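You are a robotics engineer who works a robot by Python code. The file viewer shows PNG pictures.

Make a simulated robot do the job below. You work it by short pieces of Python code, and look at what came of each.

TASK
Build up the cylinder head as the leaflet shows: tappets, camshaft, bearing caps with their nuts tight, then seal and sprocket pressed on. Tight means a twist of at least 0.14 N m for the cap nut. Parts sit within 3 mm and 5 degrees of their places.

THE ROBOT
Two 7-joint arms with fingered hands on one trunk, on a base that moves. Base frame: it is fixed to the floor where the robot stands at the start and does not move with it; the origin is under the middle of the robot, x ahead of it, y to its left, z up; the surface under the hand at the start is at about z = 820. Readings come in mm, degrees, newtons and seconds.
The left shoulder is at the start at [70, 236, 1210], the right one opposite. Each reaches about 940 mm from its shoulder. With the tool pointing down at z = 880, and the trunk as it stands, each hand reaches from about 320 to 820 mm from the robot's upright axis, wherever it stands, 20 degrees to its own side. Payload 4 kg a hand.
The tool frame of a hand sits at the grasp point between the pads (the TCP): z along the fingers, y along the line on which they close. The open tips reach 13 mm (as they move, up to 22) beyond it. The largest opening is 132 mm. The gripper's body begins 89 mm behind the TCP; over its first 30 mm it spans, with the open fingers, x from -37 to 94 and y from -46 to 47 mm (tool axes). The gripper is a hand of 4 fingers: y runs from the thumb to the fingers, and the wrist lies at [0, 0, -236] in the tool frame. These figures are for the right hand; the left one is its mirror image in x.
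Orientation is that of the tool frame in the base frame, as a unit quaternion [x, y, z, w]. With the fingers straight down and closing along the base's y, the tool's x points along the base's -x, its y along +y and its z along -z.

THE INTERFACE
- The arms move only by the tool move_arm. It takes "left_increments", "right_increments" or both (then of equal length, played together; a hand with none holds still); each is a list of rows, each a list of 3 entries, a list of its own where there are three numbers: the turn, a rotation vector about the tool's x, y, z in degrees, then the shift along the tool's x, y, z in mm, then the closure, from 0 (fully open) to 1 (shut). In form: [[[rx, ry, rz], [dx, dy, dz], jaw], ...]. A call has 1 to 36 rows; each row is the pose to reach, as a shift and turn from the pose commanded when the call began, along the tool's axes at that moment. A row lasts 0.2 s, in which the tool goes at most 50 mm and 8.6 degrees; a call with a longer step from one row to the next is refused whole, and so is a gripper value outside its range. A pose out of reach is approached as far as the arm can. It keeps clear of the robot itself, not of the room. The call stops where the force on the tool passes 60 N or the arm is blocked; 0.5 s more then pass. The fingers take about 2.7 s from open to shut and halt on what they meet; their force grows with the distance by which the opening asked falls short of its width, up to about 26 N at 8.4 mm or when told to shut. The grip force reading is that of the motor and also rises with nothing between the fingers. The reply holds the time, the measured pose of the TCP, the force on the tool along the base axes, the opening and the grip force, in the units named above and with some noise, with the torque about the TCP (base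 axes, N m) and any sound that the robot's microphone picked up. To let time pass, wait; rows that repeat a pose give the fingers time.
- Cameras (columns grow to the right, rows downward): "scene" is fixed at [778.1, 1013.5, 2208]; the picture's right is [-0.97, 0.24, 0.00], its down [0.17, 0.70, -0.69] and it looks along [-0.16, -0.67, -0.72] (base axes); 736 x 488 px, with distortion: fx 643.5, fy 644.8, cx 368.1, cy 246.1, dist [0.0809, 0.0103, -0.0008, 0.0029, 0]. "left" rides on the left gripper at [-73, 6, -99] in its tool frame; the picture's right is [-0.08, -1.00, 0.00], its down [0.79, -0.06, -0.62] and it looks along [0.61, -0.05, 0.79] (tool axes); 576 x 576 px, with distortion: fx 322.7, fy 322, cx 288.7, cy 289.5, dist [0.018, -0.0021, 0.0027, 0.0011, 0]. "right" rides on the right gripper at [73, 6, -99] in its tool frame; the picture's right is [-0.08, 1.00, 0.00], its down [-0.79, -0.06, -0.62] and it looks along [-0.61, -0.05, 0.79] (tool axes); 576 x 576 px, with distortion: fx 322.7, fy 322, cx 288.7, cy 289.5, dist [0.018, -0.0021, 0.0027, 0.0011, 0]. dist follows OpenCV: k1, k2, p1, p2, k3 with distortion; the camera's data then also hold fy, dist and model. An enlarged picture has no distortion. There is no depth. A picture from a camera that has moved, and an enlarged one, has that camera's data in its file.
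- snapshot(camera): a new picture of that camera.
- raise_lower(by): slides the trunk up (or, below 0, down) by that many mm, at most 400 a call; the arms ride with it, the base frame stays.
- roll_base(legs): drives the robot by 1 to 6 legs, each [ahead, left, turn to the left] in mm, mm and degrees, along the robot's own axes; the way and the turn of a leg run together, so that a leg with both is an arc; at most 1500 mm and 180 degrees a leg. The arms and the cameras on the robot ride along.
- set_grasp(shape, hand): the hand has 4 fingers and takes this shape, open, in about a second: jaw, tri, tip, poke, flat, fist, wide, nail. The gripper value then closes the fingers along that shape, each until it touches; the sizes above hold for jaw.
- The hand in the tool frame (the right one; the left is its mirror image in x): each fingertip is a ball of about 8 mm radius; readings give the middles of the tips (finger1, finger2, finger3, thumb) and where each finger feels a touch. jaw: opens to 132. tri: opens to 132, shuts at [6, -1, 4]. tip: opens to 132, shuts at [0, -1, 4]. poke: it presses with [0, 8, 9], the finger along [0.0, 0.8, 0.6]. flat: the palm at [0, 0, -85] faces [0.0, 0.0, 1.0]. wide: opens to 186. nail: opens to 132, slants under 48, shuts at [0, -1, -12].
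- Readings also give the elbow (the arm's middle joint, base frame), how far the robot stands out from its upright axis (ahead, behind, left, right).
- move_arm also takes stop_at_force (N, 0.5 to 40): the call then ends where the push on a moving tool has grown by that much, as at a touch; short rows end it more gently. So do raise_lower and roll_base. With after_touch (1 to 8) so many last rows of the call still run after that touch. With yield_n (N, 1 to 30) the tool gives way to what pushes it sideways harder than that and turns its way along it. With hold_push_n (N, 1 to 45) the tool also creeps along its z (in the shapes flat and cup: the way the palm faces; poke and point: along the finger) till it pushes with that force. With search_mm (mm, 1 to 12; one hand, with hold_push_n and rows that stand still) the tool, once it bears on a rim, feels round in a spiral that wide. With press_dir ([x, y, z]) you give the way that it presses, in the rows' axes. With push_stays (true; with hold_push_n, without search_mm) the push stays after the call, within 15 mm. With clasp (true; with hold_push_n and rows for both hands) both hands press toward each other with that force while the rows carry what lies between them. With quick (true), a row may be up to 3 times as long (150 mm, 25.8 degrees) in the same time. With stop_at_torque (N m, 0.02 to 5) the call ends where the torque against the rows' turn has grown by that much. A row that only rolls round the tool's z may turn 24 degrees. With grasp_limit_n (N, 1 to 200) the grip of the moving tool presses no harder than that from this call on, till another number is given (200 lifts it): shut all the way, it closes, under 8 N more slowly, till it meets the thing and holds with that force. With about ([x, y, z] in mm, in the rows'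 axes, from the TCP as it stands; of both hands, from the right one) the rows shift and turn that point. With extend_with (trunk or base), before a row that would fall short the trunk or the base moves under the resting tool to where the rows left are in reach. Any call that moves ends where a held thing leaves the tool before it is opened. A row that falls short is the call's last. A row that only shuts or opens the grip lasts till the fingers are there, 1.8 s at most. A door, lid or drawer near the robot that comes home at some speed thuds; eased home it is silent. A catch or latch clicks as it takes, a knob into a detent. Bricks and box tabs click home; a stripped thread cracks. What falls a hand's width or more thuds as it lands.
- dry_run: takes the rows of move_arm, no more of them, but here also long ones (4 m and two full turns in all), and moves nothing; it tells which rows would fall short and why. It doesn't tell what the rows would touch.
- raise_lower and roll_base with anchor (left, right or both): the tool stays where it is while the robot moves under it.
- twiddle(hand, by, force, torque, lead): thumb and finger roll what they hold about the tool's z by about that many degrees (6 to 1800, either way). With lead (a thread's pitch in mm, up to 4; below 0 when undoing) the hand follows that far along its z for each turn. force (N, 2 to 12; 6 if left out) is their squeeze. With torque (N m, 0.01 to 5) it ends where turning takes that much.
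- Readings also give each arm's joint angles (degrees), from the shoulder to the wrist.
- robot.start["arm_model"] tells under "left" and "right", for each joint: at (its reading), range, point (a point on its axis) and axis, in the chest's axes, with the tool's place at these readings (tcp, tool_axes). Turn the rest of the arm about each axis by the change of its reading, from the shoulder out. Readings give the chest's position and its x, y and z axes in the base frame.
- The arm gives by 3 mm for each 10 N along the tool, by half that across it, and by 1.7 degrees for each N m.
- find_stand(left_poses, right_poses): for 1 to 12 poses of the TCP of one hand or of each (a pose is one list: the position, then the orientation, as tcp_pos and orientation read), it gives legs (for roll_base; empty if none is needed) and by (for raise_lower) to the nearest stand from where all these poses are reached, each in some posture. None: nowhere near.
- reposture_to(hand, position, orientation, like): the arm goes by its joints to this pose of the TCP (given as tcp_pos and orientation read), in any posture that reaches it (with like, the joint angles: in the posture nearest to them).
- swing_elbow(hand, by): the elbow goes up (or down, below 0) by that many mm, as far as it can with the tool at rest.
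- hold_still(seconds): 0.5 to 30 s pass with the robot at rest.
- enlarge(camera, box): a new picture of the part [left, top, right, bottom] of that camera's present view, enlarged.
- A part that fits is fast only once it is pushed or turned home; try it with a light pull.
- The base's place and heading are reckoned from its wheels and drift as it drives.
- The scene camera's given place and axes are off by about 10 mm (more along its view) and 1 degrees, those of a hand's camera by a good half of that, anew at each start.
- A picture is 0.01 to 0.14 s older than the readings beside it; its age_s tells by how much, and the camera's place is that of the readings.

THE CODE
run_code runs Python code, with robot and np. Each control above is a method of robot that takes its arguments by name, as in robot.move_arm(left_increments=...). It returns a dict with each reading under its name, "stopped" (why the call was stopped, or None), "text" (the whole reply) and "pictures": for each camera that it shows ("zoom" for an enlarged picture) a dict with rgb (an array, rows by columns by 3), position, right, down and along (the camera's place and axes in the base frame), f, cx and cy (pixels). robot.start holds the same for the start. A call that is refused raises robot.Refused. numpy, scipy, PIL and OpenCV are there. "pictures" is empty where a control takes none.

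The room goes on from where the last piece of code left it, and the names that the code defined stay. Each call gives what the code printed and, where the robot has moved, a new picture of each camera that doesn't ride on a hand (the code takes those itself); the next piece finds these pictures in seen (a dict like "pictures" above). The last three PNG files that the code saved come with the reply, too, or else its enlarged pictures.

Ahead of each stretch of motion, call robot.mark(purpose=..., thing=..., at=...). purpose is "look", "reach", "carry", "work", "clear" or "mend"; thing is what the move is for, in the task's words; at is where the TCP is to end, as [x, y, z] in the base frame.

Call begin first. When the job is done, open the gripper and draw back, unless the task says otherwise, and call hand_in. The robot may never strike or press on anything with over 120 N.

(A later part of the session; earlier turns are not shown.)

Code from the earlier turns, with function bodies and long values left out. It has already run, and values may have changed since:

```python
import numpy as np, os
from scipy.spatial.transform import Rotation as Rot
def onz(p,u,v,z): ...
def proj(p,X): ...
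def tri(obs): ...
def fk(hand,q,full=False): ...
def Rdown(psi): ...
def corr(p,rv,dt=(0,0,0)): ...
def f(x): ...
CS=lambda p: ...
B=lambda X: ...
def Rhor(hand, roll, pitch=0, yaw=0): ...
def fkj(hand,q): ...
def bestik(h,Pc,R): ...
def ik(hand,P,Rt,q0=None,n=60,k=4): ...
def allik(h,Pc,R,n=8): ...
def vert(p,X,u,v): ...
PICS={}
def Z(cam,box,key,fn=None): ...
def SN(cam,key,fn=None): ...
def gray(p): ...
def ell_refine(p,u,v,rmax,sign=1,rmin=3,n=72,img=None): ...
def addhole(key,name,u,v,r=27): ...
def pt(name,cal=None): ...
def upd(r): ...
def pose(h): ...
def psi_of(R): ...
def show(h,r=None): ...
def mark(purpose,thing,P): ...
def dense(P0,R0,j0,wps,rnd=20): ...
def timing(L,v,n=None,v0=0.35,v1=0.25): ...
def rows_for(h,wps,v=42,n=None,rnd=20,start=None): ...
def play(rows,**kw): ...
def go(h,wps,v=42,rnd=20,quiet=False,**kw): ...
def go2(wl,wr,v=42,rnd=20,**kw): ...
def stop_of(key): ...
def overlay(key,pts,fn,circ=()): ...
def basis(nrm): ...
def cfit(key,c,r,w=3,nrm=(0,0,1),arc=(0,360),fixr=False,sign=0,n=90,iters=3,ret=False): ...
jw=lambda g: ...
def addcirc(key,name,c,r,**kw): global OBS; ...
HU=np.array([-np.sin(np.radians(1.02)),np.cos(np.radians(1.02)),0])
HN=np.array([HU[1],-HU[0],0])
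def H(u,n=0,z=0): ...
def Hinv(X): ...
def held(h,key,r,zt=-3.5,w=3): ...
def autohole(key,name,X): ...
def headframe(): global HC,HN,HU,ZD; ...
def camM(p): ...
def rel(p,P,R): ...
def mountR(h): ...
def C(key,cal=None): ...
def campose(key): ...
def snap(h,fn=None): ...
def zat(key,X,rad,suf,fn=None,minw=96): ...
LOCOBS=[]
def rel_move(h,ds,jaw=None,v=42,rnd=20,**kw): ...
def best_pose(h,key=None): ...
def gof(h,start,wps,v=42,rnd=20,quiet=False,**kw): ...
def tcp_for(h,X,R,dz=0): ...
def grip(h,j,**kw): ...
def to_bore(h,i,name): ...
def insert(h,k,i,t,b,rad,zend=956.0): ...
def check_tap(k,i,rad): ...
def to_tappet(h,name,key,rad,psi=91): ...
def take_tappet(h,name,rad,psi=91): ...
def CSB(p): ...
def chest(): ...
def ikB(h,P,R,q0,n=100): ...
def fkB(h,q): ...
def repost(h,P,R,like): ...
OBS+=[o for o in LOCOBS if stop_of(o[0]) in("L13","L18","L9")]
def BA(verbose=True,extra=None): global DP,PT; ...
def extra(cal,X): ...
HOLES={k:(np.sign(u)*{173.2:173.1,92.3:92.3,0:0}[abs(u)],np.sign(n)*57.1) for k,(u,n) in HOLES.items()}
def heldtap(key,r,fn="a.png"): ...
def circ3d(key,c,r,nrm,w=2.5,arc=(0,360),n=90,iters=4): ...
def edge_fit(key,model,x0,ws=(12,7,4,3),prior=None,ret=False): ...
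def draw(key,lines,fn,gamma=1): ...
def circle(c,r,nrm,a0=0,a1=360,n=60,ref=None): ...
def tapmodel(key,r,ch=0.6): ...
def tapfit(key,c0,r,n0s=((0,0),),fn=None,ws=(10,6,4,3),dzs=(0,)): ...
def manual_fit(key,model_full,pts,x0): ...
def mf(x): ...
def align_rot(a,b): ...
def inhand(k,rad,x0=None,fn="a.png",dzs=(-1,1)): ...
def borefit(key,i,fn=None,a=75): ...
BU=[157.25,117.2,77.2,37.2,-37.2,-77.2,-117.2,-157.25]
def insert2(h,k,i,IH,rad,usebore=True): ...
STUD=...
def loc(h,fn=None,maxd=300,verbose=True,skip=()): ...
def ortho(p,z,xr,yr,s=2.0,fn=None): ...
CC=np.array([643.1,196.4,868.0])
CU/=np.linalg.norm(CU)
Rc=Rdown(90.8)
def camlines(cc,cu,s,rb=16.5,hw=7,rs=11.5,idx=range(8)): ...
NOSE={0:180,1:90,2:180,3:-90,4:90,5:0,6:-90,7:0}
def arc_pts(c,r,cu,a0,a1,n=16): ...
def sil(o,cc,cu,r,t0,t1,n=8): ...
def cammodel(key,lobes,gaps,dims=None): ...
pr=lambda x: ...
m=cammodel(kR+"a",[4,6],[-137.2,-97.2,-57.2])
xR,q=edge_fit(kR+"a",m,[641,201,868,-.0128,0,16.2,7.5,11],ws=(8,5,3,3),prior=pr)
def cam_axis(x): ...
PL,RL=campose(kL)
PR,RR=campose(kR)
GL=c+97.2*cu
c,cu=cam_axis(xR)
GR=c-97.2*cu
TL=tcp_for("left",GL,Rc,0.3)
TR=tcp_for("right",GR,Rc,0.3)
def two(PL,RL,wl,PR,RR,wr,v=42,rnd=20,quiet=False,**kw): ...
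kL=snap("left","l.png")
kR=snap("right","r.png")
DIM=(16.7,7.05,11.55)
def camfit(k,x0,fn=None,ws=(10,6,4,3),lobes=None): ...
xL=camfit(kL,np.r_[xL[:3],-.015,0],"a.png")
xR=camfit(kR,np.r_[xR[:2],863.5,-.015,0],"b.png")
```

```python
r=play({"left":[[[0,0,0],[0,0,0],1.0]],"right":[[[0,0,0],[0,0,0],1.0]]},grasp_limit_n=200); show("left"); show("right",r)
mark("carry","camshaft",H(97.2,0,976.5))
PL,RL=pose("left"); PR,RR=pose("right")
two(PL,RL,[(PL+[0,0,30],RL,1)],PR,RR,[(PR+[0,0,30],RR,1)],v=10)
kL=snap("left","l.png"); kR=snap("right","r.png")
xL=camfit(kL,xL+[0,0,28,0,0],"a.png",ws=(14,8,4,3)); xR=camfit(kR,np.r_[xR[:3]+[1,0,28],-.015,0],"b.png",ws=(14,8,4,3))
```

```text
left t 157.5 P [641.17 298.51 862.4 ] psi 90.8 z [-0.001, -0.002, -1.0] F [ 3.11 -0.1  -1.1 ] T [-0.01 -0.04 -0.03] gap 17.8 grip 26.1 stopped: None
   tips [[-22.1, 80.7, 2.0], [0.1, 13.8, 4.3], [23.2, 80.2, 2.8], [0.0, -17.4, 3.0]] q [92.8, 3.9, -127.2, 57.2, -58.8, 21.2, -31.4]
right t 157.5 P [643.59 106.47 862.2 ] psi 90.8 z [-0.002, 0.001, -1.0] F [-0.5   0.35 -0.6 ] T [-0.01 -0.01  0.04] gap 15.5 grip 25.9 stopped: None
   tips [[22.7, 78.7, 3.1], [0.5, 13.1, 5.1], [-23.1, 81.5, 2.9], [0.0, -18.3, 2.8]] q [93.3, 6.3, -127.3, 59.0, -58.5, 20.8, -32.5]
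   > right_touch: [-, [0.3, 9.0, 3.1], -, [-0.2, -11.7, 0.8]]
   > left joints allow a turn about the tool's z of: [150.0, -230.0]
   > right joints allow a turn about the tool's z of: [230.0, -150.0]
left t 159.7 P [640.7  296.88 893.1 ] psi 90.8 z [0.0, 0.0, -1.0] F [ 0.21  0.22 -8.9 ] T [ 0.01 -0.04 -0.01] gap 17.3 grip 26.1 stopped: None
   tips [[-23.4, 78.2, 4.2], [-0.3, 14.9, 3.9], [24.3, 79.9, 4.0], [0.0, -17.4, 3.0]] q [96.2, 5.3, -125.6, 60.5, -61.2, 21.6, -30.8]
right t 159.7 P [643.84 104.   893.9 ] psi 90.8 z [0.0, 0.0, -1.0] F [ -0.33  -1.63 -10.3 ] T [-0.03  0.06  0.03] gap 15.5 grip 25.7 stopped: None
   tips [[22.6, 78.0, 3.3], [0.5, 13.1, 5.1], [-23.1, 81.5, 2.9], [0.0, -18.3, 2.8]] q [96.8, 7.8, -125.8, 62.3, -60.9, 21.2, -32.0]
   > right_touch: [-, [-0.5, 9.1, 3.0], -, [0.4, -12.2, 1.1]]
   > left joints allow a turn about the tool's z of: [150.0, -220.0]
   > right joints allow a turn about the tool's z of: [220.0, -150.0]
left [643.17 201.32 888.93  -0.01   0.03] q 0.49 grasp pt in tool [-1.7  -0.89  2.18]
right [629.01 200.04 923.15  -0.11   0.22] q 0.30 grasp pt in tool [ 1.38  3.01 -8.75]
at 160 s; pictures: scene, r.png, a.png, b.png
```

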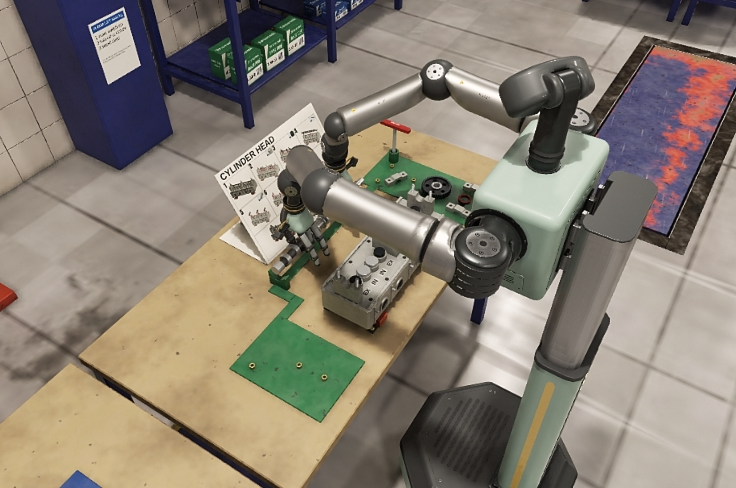

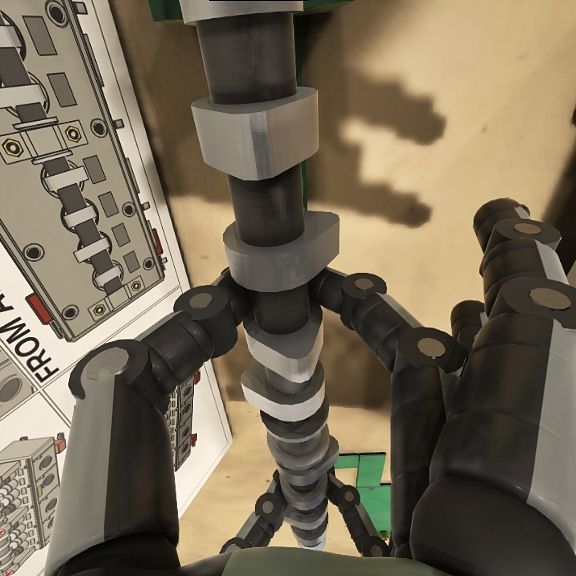

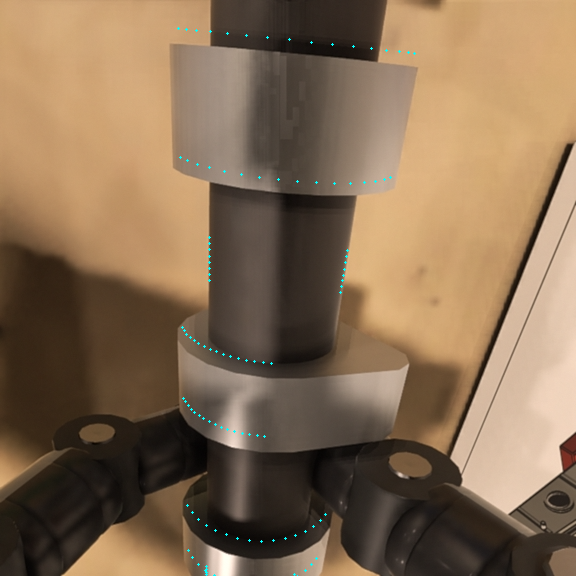

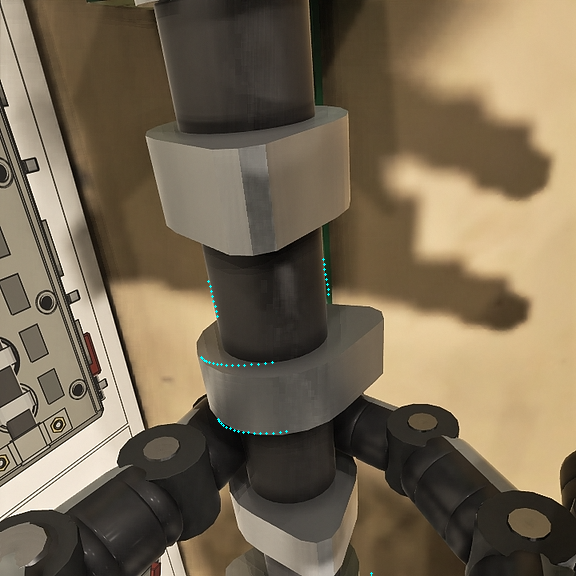

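```python
PL,RL=best_pose("left",kL); PR,RR=best_pose("right",kR); print(PL,PR)
d=np.array([414.7-643.2,196.9-202.3+1.0,0]); z0=(PL[2]+PR[2])/2
W=[np.array([-10,0,60.]),d*0.45+[0,0,1050-z0],d+[8,0,1050-z0],d+[0,0,1030-z0],d+[0,0,1001-z0]]
rowsL=rows_for("left",[(PL+w,RL,1) for w in W],v=28,rnd=30,start=(PL,RL)); rowsR=rows_for("right",[(PR+w,RR,1) for w in W],v=28,rnd=30,start=(PR,RR))
print(len(rowsL),robot.dry_run(left_increments=rowsL,right_increments=rowsR)["text"])
r=play({"left":rowsL,"right":rowsR}); show("left"); show("right",r)
kL=loc("left","l.png"); kR=loc("right","r.png")
```

```text
[640.81 296.82 893.41] [643.27 105.56 893.77]
16 every row is in reach
left fingertips at the last pose, as now bent (base frame): [[458.0, -19.0, 996.0], [487.0, -80.0, 996.0], [425.0, -51.0, 996.0], [510.0, -103.0, 997.0]]
right fingertips at the last pose, as now bent (base frame): [[291.0, -188.0, 997.0], [353.0, -218.0, 996.0], [321.0, -153.0, 998.0], [375.0, -240.0, 998.0]]
left t 163.4 P [ 412.55  293.29 1000.2 ] psi 90.8 z [0.0, 0.0, -1.0] F [ 0.54  1.85 -9.5 ] T [ 0.   -0.01  0.02] gap 17.6 grip 25.9 stopped: None
   tips [[-23.4, 78.2, 4.2], [-0.3, 14.9, 3.9], [24.3, 79.9, 4.0], [0.0, -17.4, 3.0]] q [112.9, 23.7, -113.7, 123.0, -67.1, 9.8, 7.1]
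right t 163.4 P [ 414.24  102.52 1002.7 ] psi 90.8 z [0.001, -0.003, -1.0] F [  0.05  -3.68 -11.1 ] T [-0.01 -0.04 -0.01] gap 14.4 grip 26.0 stopped: None
   tips [[23.1, 77.1, 4.2], [0.5, 13.1, 5.1], [-22.4, 78.0, 4.0], [0.0, -18.3, 2.8]] q [113.8, 27.3, -114.8, 124.6, -67.3, 9.6, 4.7]
   > right_touch: [-, [-0.2, 9.6, 4.1], -, [0.0, -11.3, 1.1]]
   > left joints allow a turn about the tool's z of: [180.0, -160.0]
   > right joints allow a turn about the tool's z of: [170.0, -180.0]
L54 marks ['N1', 'F0', 'F1', 'SMf', 'SMn'] corr [-0.89 -0.59 -0.03] res 1.65 TCP(head) [  96.59   -1.46 1001.02] psi 90.9 z [-0.0, 0.001, -1.0]
R13 marks ['N3'] corr [ 1.8  -1.72 -0.92] res 0.46 TCP(head) [ -96.5    -0.97 1000.5 ] psi 90.6 z [0.001, 0.0, -1.0]
at 163 s; pictures: scene, l.png, r.png
```

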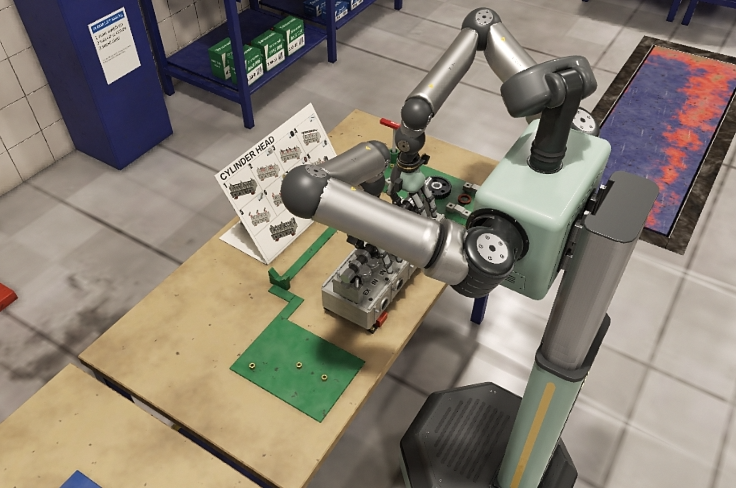

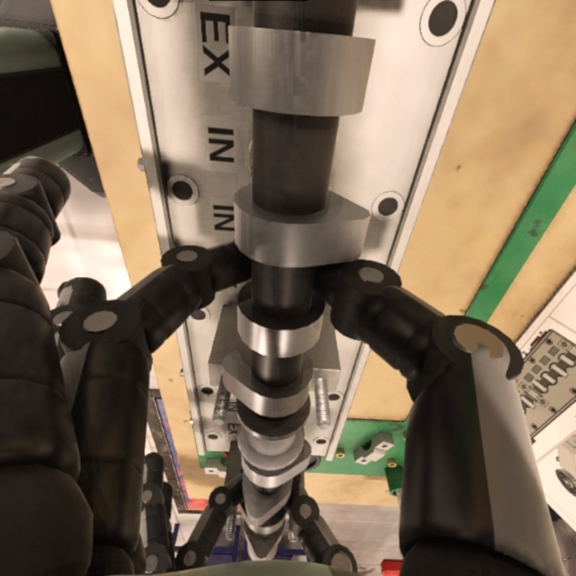

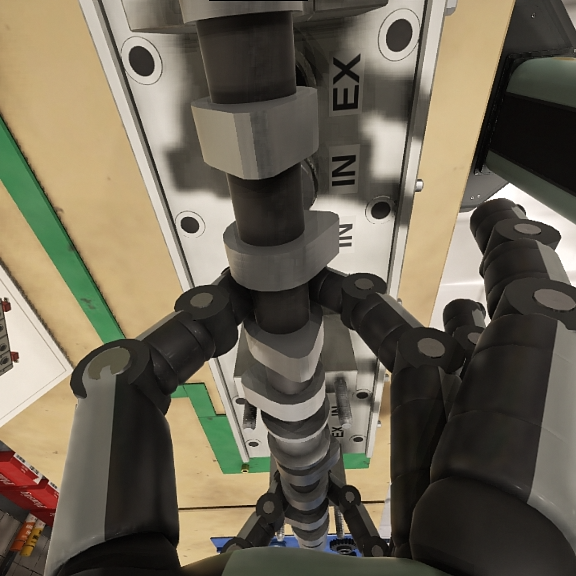

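```python
for n,(u,v) in dict(F4=(141,62),N4=(398,35),F3=(190,222),N3=(380,211)).items():
    key=kR+"g"+n; Z("right",[max(0,u-48),max(0,v-48),max(0,u-48)+96,max(0,v-48)+96],key)
    c,r_,q=cfit(key,onz(C(kR),u,v,ZD),5.5,w=1.5,sign=1); print(n,Hinv(c),r_,q); OBS.append((key,n,*proj(C(key),c)[0]))
OBS+=[o for o in LOCOBS if stop_of(o[0]) in("R6","L54","L28","L48")]
OBS+=[("R9","nc",295,62),("R9","hub",404,46),("R9","cc_f",489,125),("R9","cc_n",555,123),("R9","nb",195,156),("R9","na",166,33),("R9","ca_r",248,73),("R9","ca_l",232,144)] if False else []
BA(extra=extra); headframe()
```

```text
F4 [-171.88   55.13  925.48] 5.453311295285638 1.0
N4 [-171.75  -57.25  925.48] 5.445355108661538 1.0
F3 [-92.15  55.31 925.48] 5.465203590806438 1.0
N3 [-92.15 -57.18 925.48] 5.449298661861587 1.0
left [ 0.05 -0.14 -0.4 ] [2.18 4.53 5.35] sd [0.05 0.06 0.06] [0.47 1.38 1.57]
right [0.3  0.28 0.01] [ 1.22 -2.31 -7.08] sd [0.09 0.1  0.07] [0.56 1.35 1.66]
rms 0.570520093994142 [('R1b', 'nc', 2.3)]
{'L1': ([-0.03, 0.05, -0.01], [-1.2, -0.3, -0.1]), 'L13': ([0.0, -0.01, -0.03], [-0.4, -0.2, -0.3]), 'L18': ([-0.0, -0.02, 0.03], [1.1, 0.9, 0.3]), 'L2': ([-0.01, 0.04, 0.03], [0.3, -0.1, -0.0]), 'L28': ([-0.01, 0.02, 0.01], [-0.5, 0.5, 0.6]), 'L3': ([0.0, -0.01, 0.01], [0.7, 0.1, 0.1]), 'L48': ([0.07, -0.03, 0.03], [0.7, -0.3, -0.3]), 'L5': ([0.02, 0.02, 0.01], [-0.5, 0.7, -0.5]), 'L54': ([-0.0, 0.02, -0.02], [-0.6, -0.3, -0.1]), 'L9': ([-0.01, 0.01, -0.05], [-0.8, -0.1, 0.2]), 'R1': ([0.02, -0.02, -0.02], [0.3, 0.1, 0.1]), 'R13': ([-0.02, -0.01, -0.01], [0.5, -0.8, 0.3]), 'R2': ([0.0, -0.0, 0.01], [0.4, -0.0, -0.7]), 'R6': ([-0.01, 0.0, 0.02], [0.2, -0.2, 0.4])}
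F0 [468.01 371.65 926.47]; F1 [469.32 290.9  926.43]; F2 [470.73 198.78 926.44]; F3 [472.24 106.36 926.45]; F4 [473.49  25.66 926.41]; N0 [353.87 369.89 926.41]; N1 [355.21 289.02 926.44]; N2 [356.69 196.83 926.44]; N3 [358.24 104.58 926.44]; N4 [359.54  23.86 926.45]; SLf [ 438.92  390.   1007.12]; SLn [ 382.57  389.02 1007.16]; SMf [ 441.97  198.61 1007.3 ]; SRf [ 445.11    6.16 1007.2 ]; b2 [414.48 521.99 851.52]; ca_l [ 607.72 -138.9   843.71]; ca_r [ 586.06 -190.68  843.57]; cb_f [ 384.   -257.77  843.73]; cc_f [ 384.07 -141.64  843.63]; cc_n [ 328.04 -139.88  843.43]; hub [ 466.1  -199.29  844.14]; n2 [430.59 581.89 834.63]; n3 [356.52 576.38 835.07]; na [ 645.47 -218.48  835.17]; nb [ 644.67 -127.39  835.01]; nc [ 548.19 -194.23  834.67]; s2 [349.78 519.55 851.21]; s4 [ 656.4  -177.01  851.28]; 
head [413.76 197.75   0.  ] 0.9215099243474855 926.4379067339969 {'N0': [173.1, -57.1, 926.4], 'N1': [92.2, -57.1, 926.4], 'N2': [0.0, -57.1, 926.4], 'N3': [-92.3, -57.0, 926.4], 'N4': [-173.0, -57.0, 926.5], 'F0': [173.0, 57.0, 926.5], 'F1': [92.2, 57.1, 926.4], 'F2': [0.1, 57.0, 926.4], 'F3': [-92.3, 57.0, 926.5], 'F4': [-173.0, 57.0, 926.4], 'SLf': [191.8, 28.2, 1007.1], 'SLn': [191.8, -28.1, 1007.2], 'SRf': [-192.1, 28.3, 1007.2], 'SMf': [0.4, 28.2, 1007.3]}
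at 163 s; pictures: 515_zoom.png, 516_zoom.png, 517_zoom.png
```

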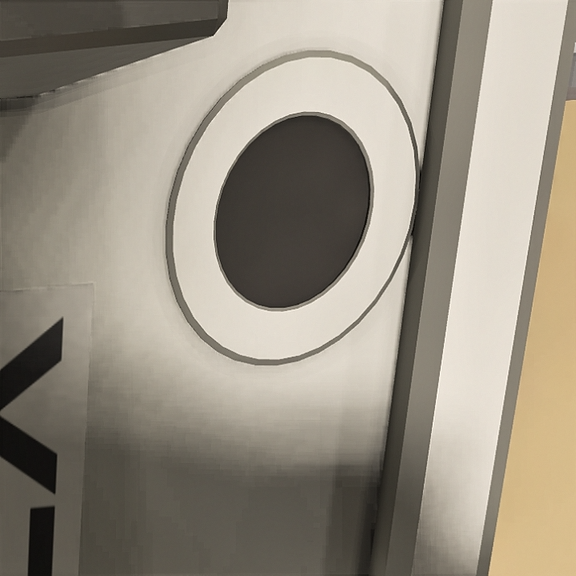

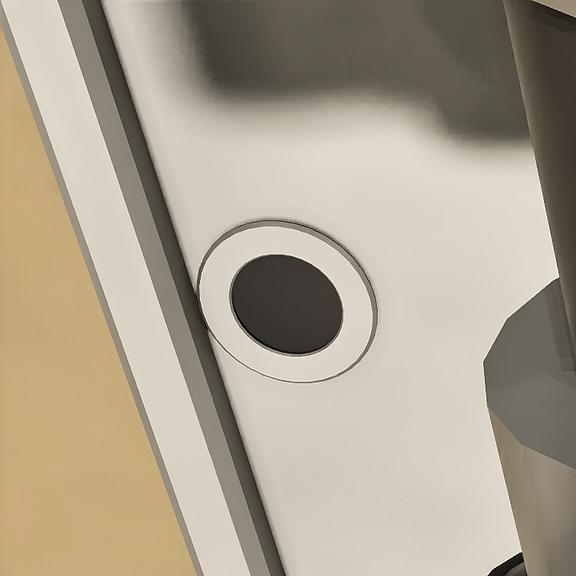

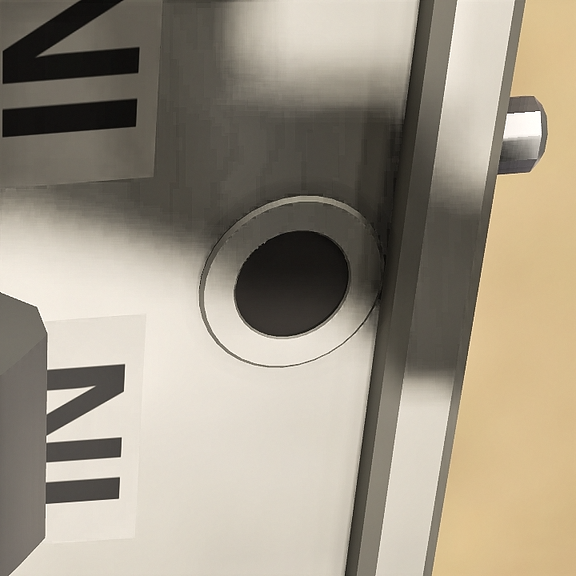

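```python
ZS=1007.2; ZR=944.3; ZT=850.8; ZA=ZS-30
HOLES={k:(np.sign(u)*{173.1:173.05,92.3:92.25,0:0}[abs(u)],np.sign(n)*57.05) for k,(u,n) in HOLES.items()}
STUD={k:(u,np.sign(n)*28.2) for k,(u,n) in STUD.items()}
def camfit2(k,g,fn=None,ws=(8,5,4,3)):
    """g: grasp point in tool frame (seed)"""
    h=PICS[k]["cam"]; s=1 if h=="left" else -1; P,R=campose(k)
    Z(h,[130,0,470,340] if h=="left" else [100,20,460,380],k+"a")
    m0=cammodel(k+"a",[0,1,2] if h=="left" else [6],[137.2] if h=="left" else [-137.2,-175+3],DIM); o=C(k)["position"]
    def m(x):
        cu=np.array([x[3],1,x[4]]); cu/=np.linalg.norm(cu); cc=x[:3]-s*97.2*cu
        L=m0(np.r_[cc,x[3:]])
        if h=="right":
            L+=[arc_pts(cc+(BU[7]+e)*cu,DIM[0],cu,a0,a1,5) for e in(-7.05,) for a0,a1 in((-85,-62),(62,85))]
        return L+sil(o,cc,cu,DIM[2],s*88,s*80+0,5)[:0]
    best=None
    for dz in(-1.5,0,1.5):
        for du in (-1,1):
            x,q=edge_fit(k+"a",m,np.r_[P+R@g+[0,du,dz],HU[0],0],ws=ws,prior=lambda x:np.array([(x[3]-HU[0])/.0015,x[4]/.0015]))
            if best is None or q>best[1]: best=(x,q)
    x,q=best
    if fn: draw(k+"a",m(x),fn)
    print(h,"shaft at grasp (head)",Hinv(x[:3]),"dir",np.round(x[3:],4).tolist(),"q %.2f"%q,"in tool",R.T@(x[:3]-P)); return x[:3],R.T@(x[:3]-P)
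kL=loc("left"); kR=loc("right")
GL,gl=camfit2(kL,np.array([0.3,-1,-1.5]),"a.png"); GR,gr=camfit2(kR,np.array([0,-1,-2.]),"b.png")
```

```text
L55 marks ['N1', 'F0', 'F1', 'SMf', 'SMn'] corr [-0.82 -0.29 -0.04] res 1.53 TCP(head) [  96.06   -0.45 1001.01] psi 90.9 z [-0.0, 0.001, -1.0]
R14 marks ['N3', 'N4', 'F3', 'F4', 'SMf', 'SMn'] corr [ 0.61 -0.91  0.37] res 0.57 TCP(head) [ -96.5    -1.17 1001.79] psi 90.6 z [0.001, 0.0, -1.0]
left shaft at grasp (head) [  96.59   -0.7  1003.32] dir [-0.0231, -0.0023] q 0.80 in tool [-0.54  0.25 -2.31]
right shaft at grasp (head) [ -97.51    1.05 1003.96] dir [-0.0163, -0.0005] q 0.84 in tool [ 0.99 -2.22 -2.17]
at 163 s; pictures: a.png, b.png
```

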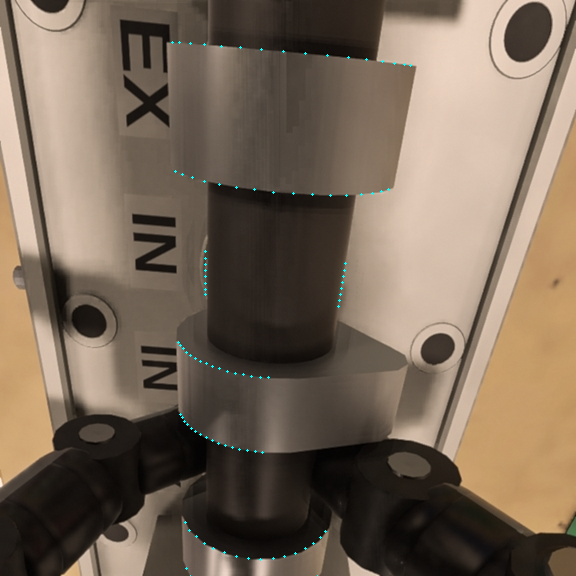

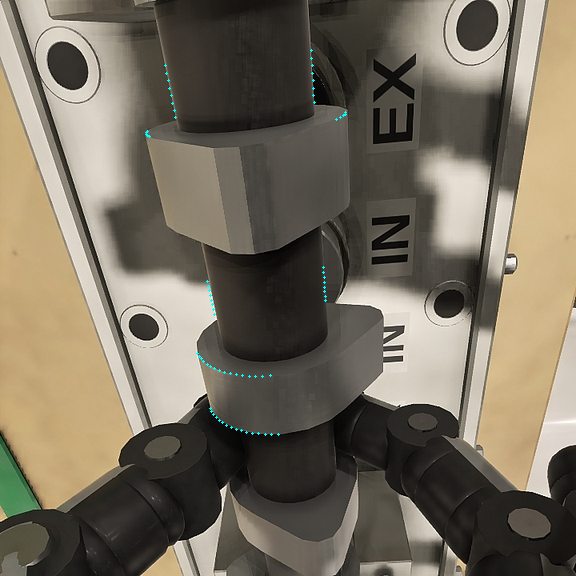

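```python
PL,RL=campose(kL); PR,RR=campose(kR)
dL=0.7*HN+0.45*HU; dR=-1.05*HN+0.45*HU
two(PL,RL,[(PL+dL+[0,0,-4],RL,1),(PL+dL+[0,0,-29.5],RL,1)],PR,RR,[(PR+dR+[0,0,-4.5],RR,1),(PR+dR+[0,0,-30],RR,1)],v=4,rnd=2,stop_at_force=6)
kL=loc("left","l.png"); kR=loc("right")
GL,gl=camfit2(kL,gl,"a.png"); GR,gr=camfit2(kR,gr,"b.png")
```

```text
left t 166.1 P [411.74 295.05 975.6 ] psi 90.8 z [0.002, -0.001, -1.0] F [ 0.07 -0.07 -8.7 ] T [-0.02 -0.01 -0.02] gap 17.6 grip 26.1 stopped: stopped in row 11 (right hand): the force on the tool changed by as much as was asked; the commanded pose now lies on the row's line, as far along as the tool got
   tips [[-23.4, 78.2, 4.2], [-0.3, 14.9, 3.9], [24.3, 79.9, 4.0], [0.0, -17.4, 3.0]] q [109.8, 23.2, -115.3, 121.9, -66.1, 6.3, 6.3]
right t 166.1 P [414.3  102.87 974.7 ] psi 90.8 z [0.0, 0.0, -1.0] F [-0.06 -0.5  -8.4 ] T [0.01 0.04 0.02] gap 14.4 grip 26.3 stopped: stopped in row 11 (right hand): the force on the tool changed by as much as was asked; the commanded pose now lies on the row's line, as far along as the tool got
   tips [[23.1, 77.1, 4.2], [0.5, 13.1, 5.1], [-22.4, 78.0, 4.0], [0.0, -18.3, 2.8]] q [110.5, 26.7, -116.3, 123.7, -66.2, 5.9, 4.1]
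   > right_touch: [-, [0.1, 9.1, 3.8], -, [0.6, -11.4, 1.6]]
   > left joints allow a turn about the tool's z of: [180.0, -170.0]
   > right joints allow a turn about the tool's z of: [170.0, -180.0]
   > stopped in row 11 (right hand): the force on the tool changed by as much as was asked; the commanded pose now lies on the row's line, as far along as the tool got
L56 marks ['N1', 'N2', 'F0', 'F1', 'F2'] corr [ 0.36  0.74 -0.36] res 0.69 TCP(head) [ 96.71   0.14 975.68] psi 90.7 z [-0.0, -0.001, -1.0]
R15 marks ['N3', 'N4', 'F3', 'F4'] corr [ 0.44 -0.76  0.58] res 0.40 TCP(head) [-96.1   -1.67 975.72] psi 90.6 z [-0.001, 0.002, -1.0]
left shaft at grasp (head) [ 97.16  -0.01 978.18] dir [-0.0147, 0.0] q 0.78 in tool [-0.45  0.15 -2.5 ]
right shaft at grasp (head) [-97.25   0.09 978.33] dir [-0.0149, 0.0] q 0.95 in tool [ 1.13 -1.76 -2.61]
at 166 s; pictures: scene, l.png, a.png, b.png
```

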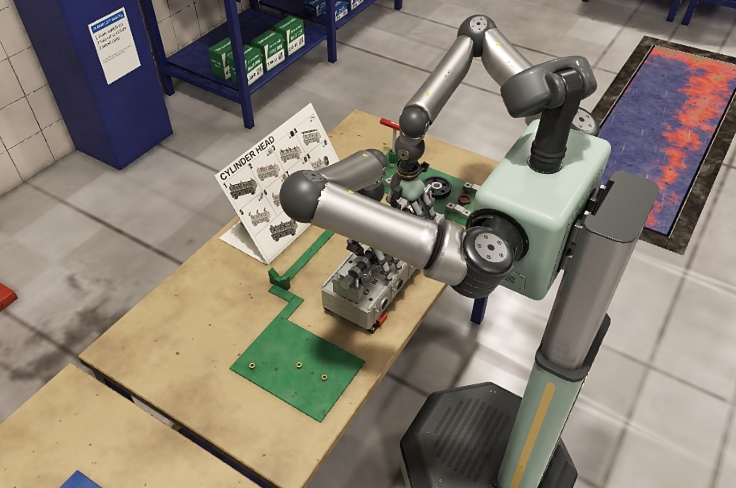

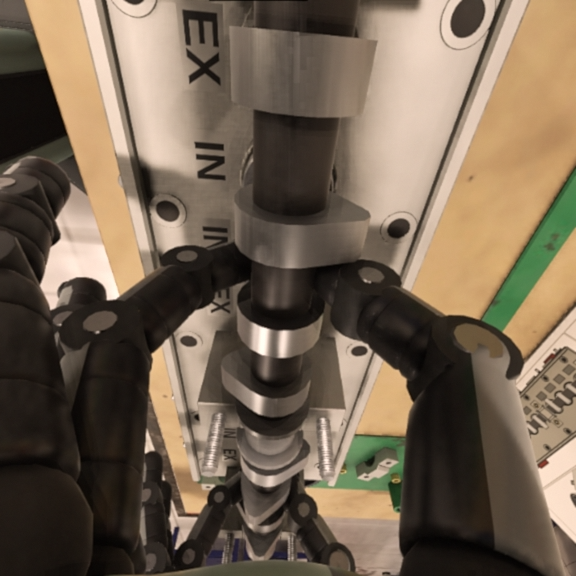

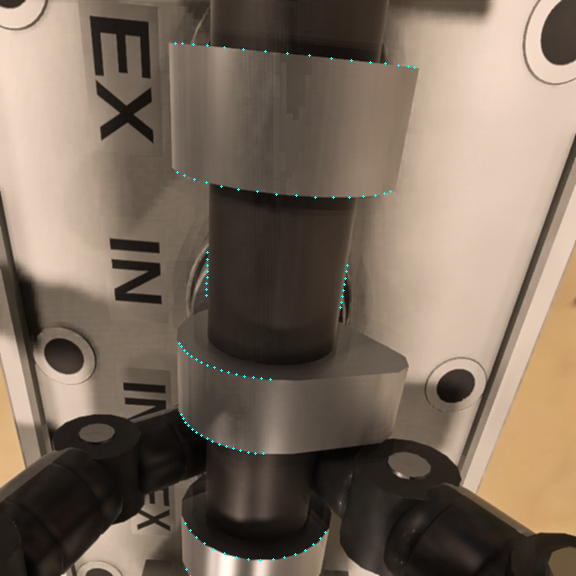

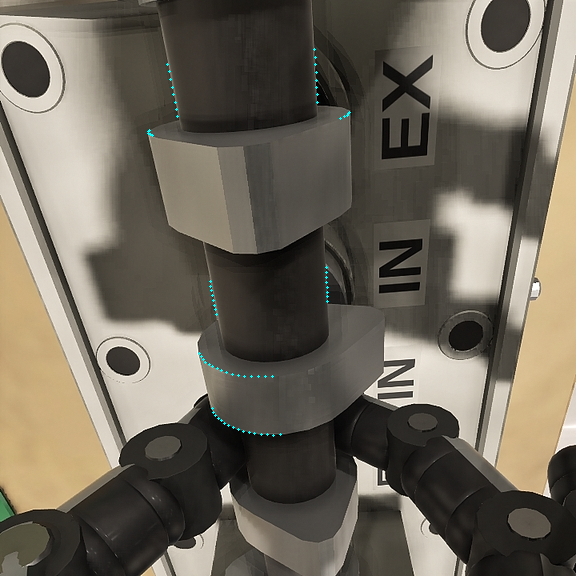

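```python
PL,RL=campose(kL); PR,RR=campose(kR)
two(PL,RL,[(PL+[0,0,-3.2],RL,1)],PR,RR,[(PR+[0,0,-3.2],RR,1)],v=2)
kL=loc("left"); kR=loc("right")
GL,gl=camfit2(kL,gl); GR,gr=camfit2(kR,gr)
```

```text
left t 166.9 P [411.67 294.97 975.2 ] psi 90.8 z [0.003, 0.001, -1.0] F [ 1.96  1.3  -1.1 ] T [ 0.03 -0.04 -0.02] gap 17.6 grip 26.8 stopped: None
   tips [[-23.4, 78.2, 4.2], [-0.3, 14.9, 3.9], [24.3, 79.9, 4.0], [0.5, -15.4, 3.4]] q [109.7, 23.1, -115.3, 121.9, -66.1, 6.1, 6.3]
right t 166.9 P [414.02 102.87 974.4 ] psi 90.6 z [0.003, 0.003, -1.0] F [ 2.21 -1.03 -4.6 ] T [-0.01  0.01  0.01] gap 14.4 grip 25.8 stopped: None
   tips [[23.1, 77.1, 4.2], [0.5, 13.1, 5.1], [-22.4, 78.0, 4.0], [0.0, -18.3, 2.8]] q [110.4, 26.8, -116.3, 123.8, -66.2, 5.6, 4.1]
   > right_touch: [-, [-0.5, 8.5, 4.0], -, [0.0, -11.9, 1.9]]
   > left joints allow a turn about the tool's z of: [180.0, -170.0]
   > right joints allow a turn about the tool's z of: [170.0, -180.0]
L57 marks ['N1', 'N2', 'F0', 'F1', 'F2'] corr [-0.49 -0.29  0.3 ] res 0.58 TCP(head) [ 96.49  -0.03 975.29] psi 90.8 z [0.003, 0.002, -1.0]
R16 marks ['N3', 'N4', 'F3', 'F4'] corr [ 0.38 -0.74  0.54] res 0.38 TCP(head) [-96.11  -1.87 975.42] psi 90.6 z [0.001, 0.002, -1.0]
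left shaft at grasp (head) [ 96.97  -0.14 978.28] dir [-0.0157, 0.001] q 0.79 in tool [-0.49  0.1  -2.98]
right shaft at grasp (head) [-97.19  -0.02 978.25] dir [-0.0144, 0.0] q 0.92 in tool [ 1.06 -1.86 -2.83]
at 167 s; pictures: scene, 569_zoom.png, 570_zoom.png, 571_zoom.png
```

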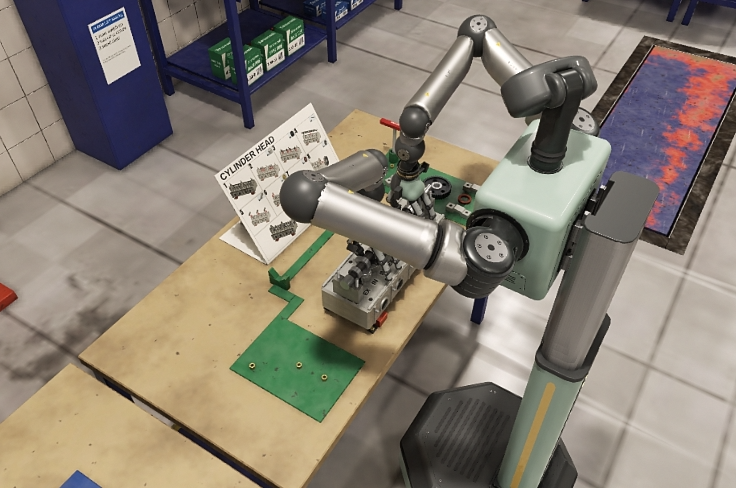

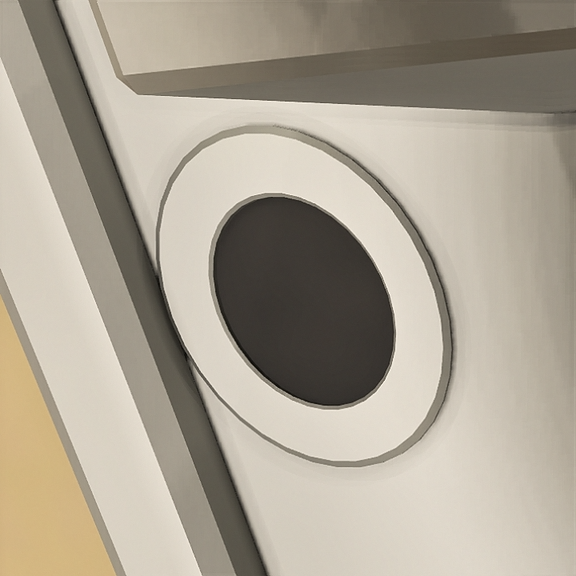

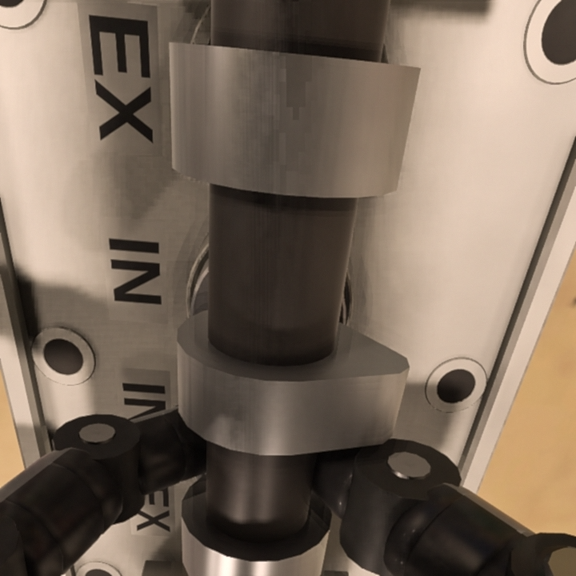

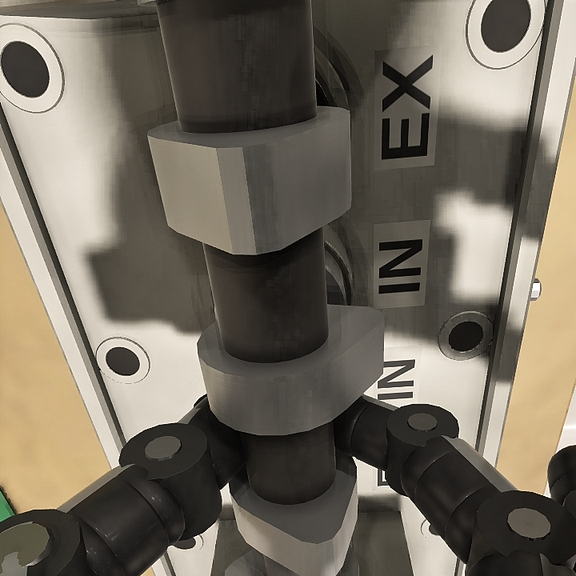

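```python
ZA=978.25
mark("clear","camshaft",H(97,0,1050))
r=play({"left":[[[0,0,0],[0,0,0],jw(46)]],"right":[[[0,0,0],[0,0,0],jw(46)]]})
PL,RL=campose(kL); PR,RR=campose(kR)
CAP={"cc":(PT["cc_f"],PT["cc_n"]),"ca":(PT["ca_l"],PT["ca_r"]),"cb":(PT["cb_f"],onz(C("R2b"),55,376,843.6))}
def cap_pose(n):
    a,b=CAP[n]; c=(a+b)/2; d=(b-a)[:2]; return c,np.degrees(np.arctan2(-d[0],d[1])),np.linalg.norm(d)
for n in CAP: print(n,cap_pose(n))
c,psi,_=cap_pose("cc"); Rg=Rdown(psi); TR=tcp_for("right",c,Rg,36)
NUT={"n1":onz(C("L17"),384,51,834.8),"n2":PT["n2"],"n3":PT["n3"],"na":PT["na"],"nb":PT["nb"],"nc":PT["nc"]}; print(NUT)
TL=np.array([400,575,960.])
mark("reach","bearing cap",TR-[0,0,38])
two(PL,RL,[(PL+[0,0,55],RL,None),(PL+[0,25,75],RL,None),((405,450,1045),RL,None),(TL,RL,None)],PR,RR,[(PR+[0,0,55],RR,None),(PR+[0,-25,75],RR,jw(60)),((380,-70,1040),Rg,jw(85)),(TR+[0,0,50],Rg,jw(96)),(TR,Rg,jw(96))],rnd=30)
kR=snap("right","r.png"); kL=snap("left","l.png")
zat(kR,c,50,"a","a.png");
```

```text
cc (array([ 356.06, -140.76,  843.53]), np.float64(88.19729807564539), np.float64(56.056177399197495))
ca (array([ 596.89, -164.79,  843.64]), np.float64(157.29130841323425), np.float64(56.12544726850783))
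cb (array([ 356.01, -258.23,  843.67]), np.float64(90.95289434163088), np.float64(55.99211533688658))
{'n1': array([526.37, 647.42, 834.8 ]), 'n2': array([430.59, 581.89, 834.63]), 'n3': array([356.52, 576.38, 835.07]), 'na': array([ 645.47, -218.48,  835.17]), 'nb': array([ 644.67, -127.39,  835.01]), 'nc': array([ 548.19, -194.23,  834.67])}
left t 173.1 P [401.31 575.15 955.5 ] psi 90.8 z [0.001, -0.003, -1.0] F [ 0.01 -0.42  0.1 ] T [ 0.   -0.01  0.  ] gap 46.7 grip 0.1 stopped: None
   tips [[-23.0, 103.0, -12.2], [0.6, 31.9, 4.6], [22.9, 102.4, -12.3], [-0.6, -31.7, 3.2]] q [117.8, 69.1, -130.3, 122.7, -72.8, 0.4, -39.7]
right t 173.1 P [ 355.04 -141.21  876.7 ] psi 88.0 z [-0.004, -0.005, -1.0] F [ 0.36 -0.49  0.1 ] T [-0.01  0.02  0.05] gap 90.9 grip 0.1 stopped: None
   tips [[23.3, 101.9, -12.6], [0.3, 56.5, 5.2], [-22.6, 102.3, -11.6], [-0.7, -57.6, 3.4]] q [99.5, 71.8, -125.8, 127.0, -66.4, -13.4, -36.0]
   > left joints allow a turn about the tool's z of: [130.0, -210.0]
   > right joints allow a turn about the tool's z of: [210.0, -130.0]
at 173 s; pictures: scene, r.png, l.png, a.png
```

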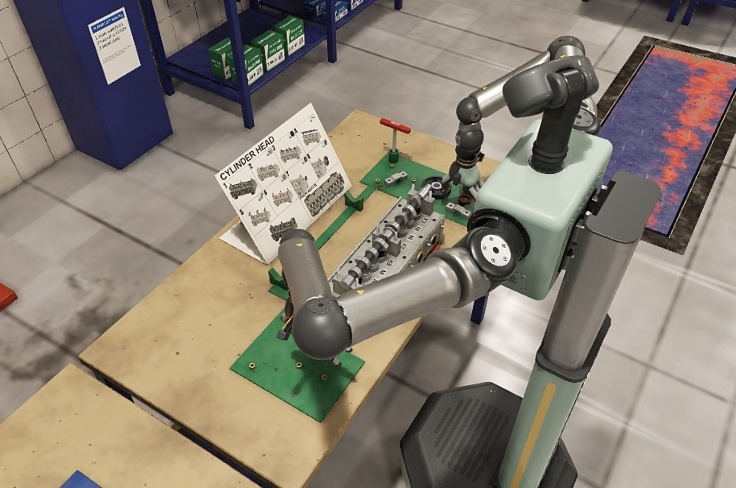

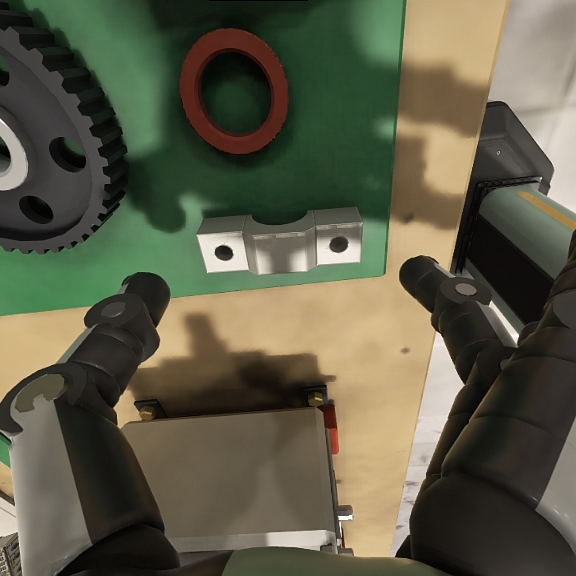

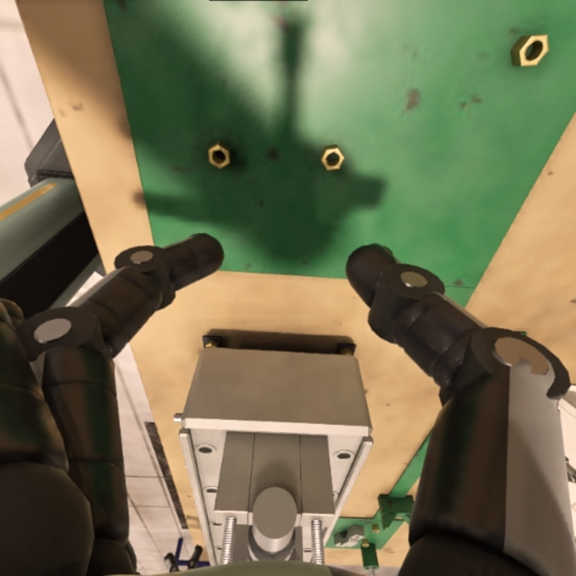

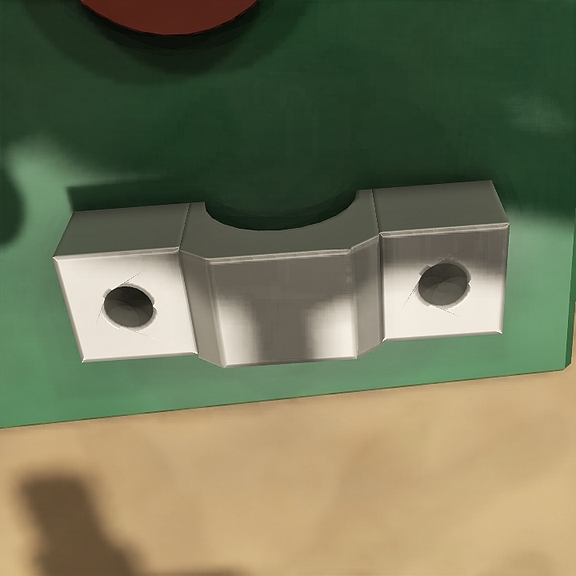

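```python
kk=kR+"a"; p=C(kk)
for nm,(u,v),z in [("earL near",(54,258),843.6),("earL far",(82,362),843.6),("earR near",(510,225),843.6),("earR far",(504,335),843.6),("holeL",(129,306),843.6),("holeR",(443,284),843.6),("humpbaseL",(179,250),843.6),("humpbaseR",(381,234),843.6)]:
    print(nm,onz(p,u,v,z))
for z in(824.7,826,828): print(z,onz(p,74,211,z),onz(p,493,181,z))
for z in(846,848,850): print(z,onz(p,210,259,z),onz(p,352,250,z),onz(p,224,367,z),onz(p,358,358,z))
```

```text
earL near [ 395.06 -151.42  843.6 ]
earL far [ 395.97 -129.85  843.6 ]
earR near [ 317.88 -148.94  843.6 ]
earR far [ 318.27 -127.05  843.6 ]
holeL [ 384.56 -140.68  843.6 ]
holeR [ 329.16 -138.92  843.6 ]
humpbaseL [ 373.61 -150.54  843.6 ]
humpbaseR [ 339.38 -149.69  843.6 ]
824.7 [ 395.52 -151.25  824.7 ] [ 317.43 -148.5   824.7 ]
826 [ 395.1  -151.82  826.  ] [ 317.67 -149.09  826.  ]
828 [ 394.45 -152.69  828.  ] [ 318.03 -150.    828.  ]
846 [ 368.27 -149.51  846.  ] [ 344.46 -148.53  846.  ] [ 369.59 -127.41  846.  ] [ 345.05 -126.64  846.  ]
848 [ 367.93 -150.55  848.  ] [ 344.47 -149.58  848.  ] [ 369.22 -128.78  848.  ] [ 345.06 -128.02  848.  ]
850 [ 367.58 -151.58  850.  ] [ 344.49 -150.63  850.  ] [ 368.86 -130.15  850.  ] [ 345.06 -129.4   850.  ]
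at 173 s; pictures: none, as the robot has not moved
```

```python
def seg(a,b,n=8): return np.linspace(np.array(a,float),np.array(b,float),n)
def capmodel(key,R0,bottom=True):
    o=C(key)["position"]
    def m(x):
        Rr=Rot.from_rotvec(x[3:6]).as_matrix()@R0   # cols: long, short, up
        s=np.sign((o-x[:3])@Rr[:,1]); L=[]
        for e in(-1,1):
            L.append(circle((e*28.1,0,0),4.4,(0,0,1),n=24))
            L.append(seg((e*19,-s*10.8,0),(e*37,-s*10.8,0)))
            L.append(seg((e*19,s*10.8,-.2),(e*37,s*10.8,-.2)))
            L.append(seg((e*38.8,-8,0),(e*38.8,8,0),6))
            if bottom: L.append(seg((e*19,s*10.9,-18.8),(e*37,s*10.9,-18.8)))
        L.append(seg((-10,-s*10.8,5),(10,-s*10.8,5)))
        return [x[:3]+l@Rr.T for l in L]
    return m
def capR(psi): 
    c,s=np.cos(np.radians(psi)),np.sin(np.radians(psi)); return np.array([[-s,c,0],[-c,-s,0],[0,0,1.]]).T
def capfit(k,c0,R0,fn=None,ws=(12,7,4,3),rad=48,sig=0.05,bottom=True):
    kk=zat(k,np.array(c0)-[0,0,5],rad,"a"); m=capmodel(kk,R0,bottom)
    x,q=edge_fit(kk,m,np.r_[c0,0,0,0],ws=ws,prior=lambda x:x[3:5]/sig)
    if fn: draw(kk,m(x),fn)
    Rr=Rot.from_rotvec(x[3:6]).as_matrix()@R0; P,R=campose(k)
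    print("cap",x[:3],"head",Hinv(x[:3]),"yaw %.2f"%np.degrees(np.arctan2(-Rr[0,0],Rr[1,0])),"tilt",np.degrees(Rr[:2,2]),"q %.2f"%q,"tool",R.T@(x[:3]-P))
    return x[:3],Rr,q
c,Rr,q=capfit(kR,np.array([356.8,-139.8,843.6]),capR(88.2),"a.png",sig=0.002)
```

```text
cap [ 357.08 -138.79  841.76] head [-335.58  -62.08  841.76] yaw 88.30 tilt [ 0.   -1.35] q 0.84 tool [-0.67 -2.   33.44]
at 173 s; pictures: a.png
```

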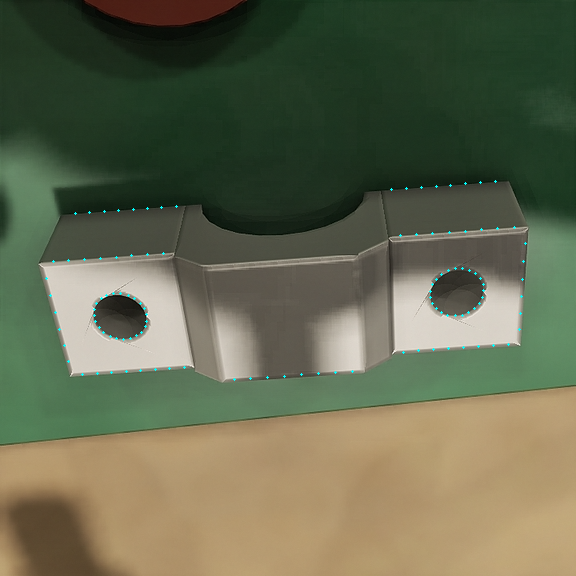

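```python
CD=np.array([10.8,18.8,5.0,38.8,4.4,10.8])
def capmodel(key,R0,bottom=True,free=False):
    o=C(key)["position"]
    def m(x):
        hw,eh,hh,hl,hr,hw2=x[6:12] if free else CD
        Rr=Rot.from_rotvec(x[3:6]).as_matrix()@R0
        s=np.sign((o-x[:3])@Rr[:,1]); L=[]
        for e in(-1,1):
            L.append(circle((e*28.15,0,0),hr,(0,0,1),n=24))
            L.append(seg((e*19,-s*hw,0),(e*37,-s*hw,0)))
            L.append(seg((e*19,s*hw2,-.2),(e*37,s*hw2,-.2)))
            L.append(seg((e*hl,-8,0),(e*hl,8,0),6))
            if bottom: L.append(seg((e*19,s*(hw+.1),-eh),(e*37,s*(hw+.1),-eh)))
        L.append(seg((-10,-s*hw,hh),(10,-s*hw,hh)))
        return [x[:3]+l@Rr.T for l in L]
    return m
m=capmodel(kR+"a",capR(88.3),free=True)
x,q=edge_fit(kR+"a",m,np.r_[c,0,0,0,CD],ws=(5,4,3),prior=lambda x:np.r_[x[3:5]/1e-5,(x[6:]-CD)/1.0]); print(x,q); CD=x[6:12].copy()
c,Rr,q=capfit(kR,x[:3],capR(88.3),"a.png",ws=(4,3))
```

```text
[ 357.09 -138.66  841.82   -0.      0.     -0.     10.6    18.73    5.05   38.82    4.34   11.1 ] 0.9310344827586207
cap [ 357.14 -138.67  841.82] head [-335.46  -62.02  841.82] yaw 88.47 tilt [ 0.37 -0.01] q 0.95 tool [-0.8  -2.06 33.38]
at 173 s; pictures: a.png
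```

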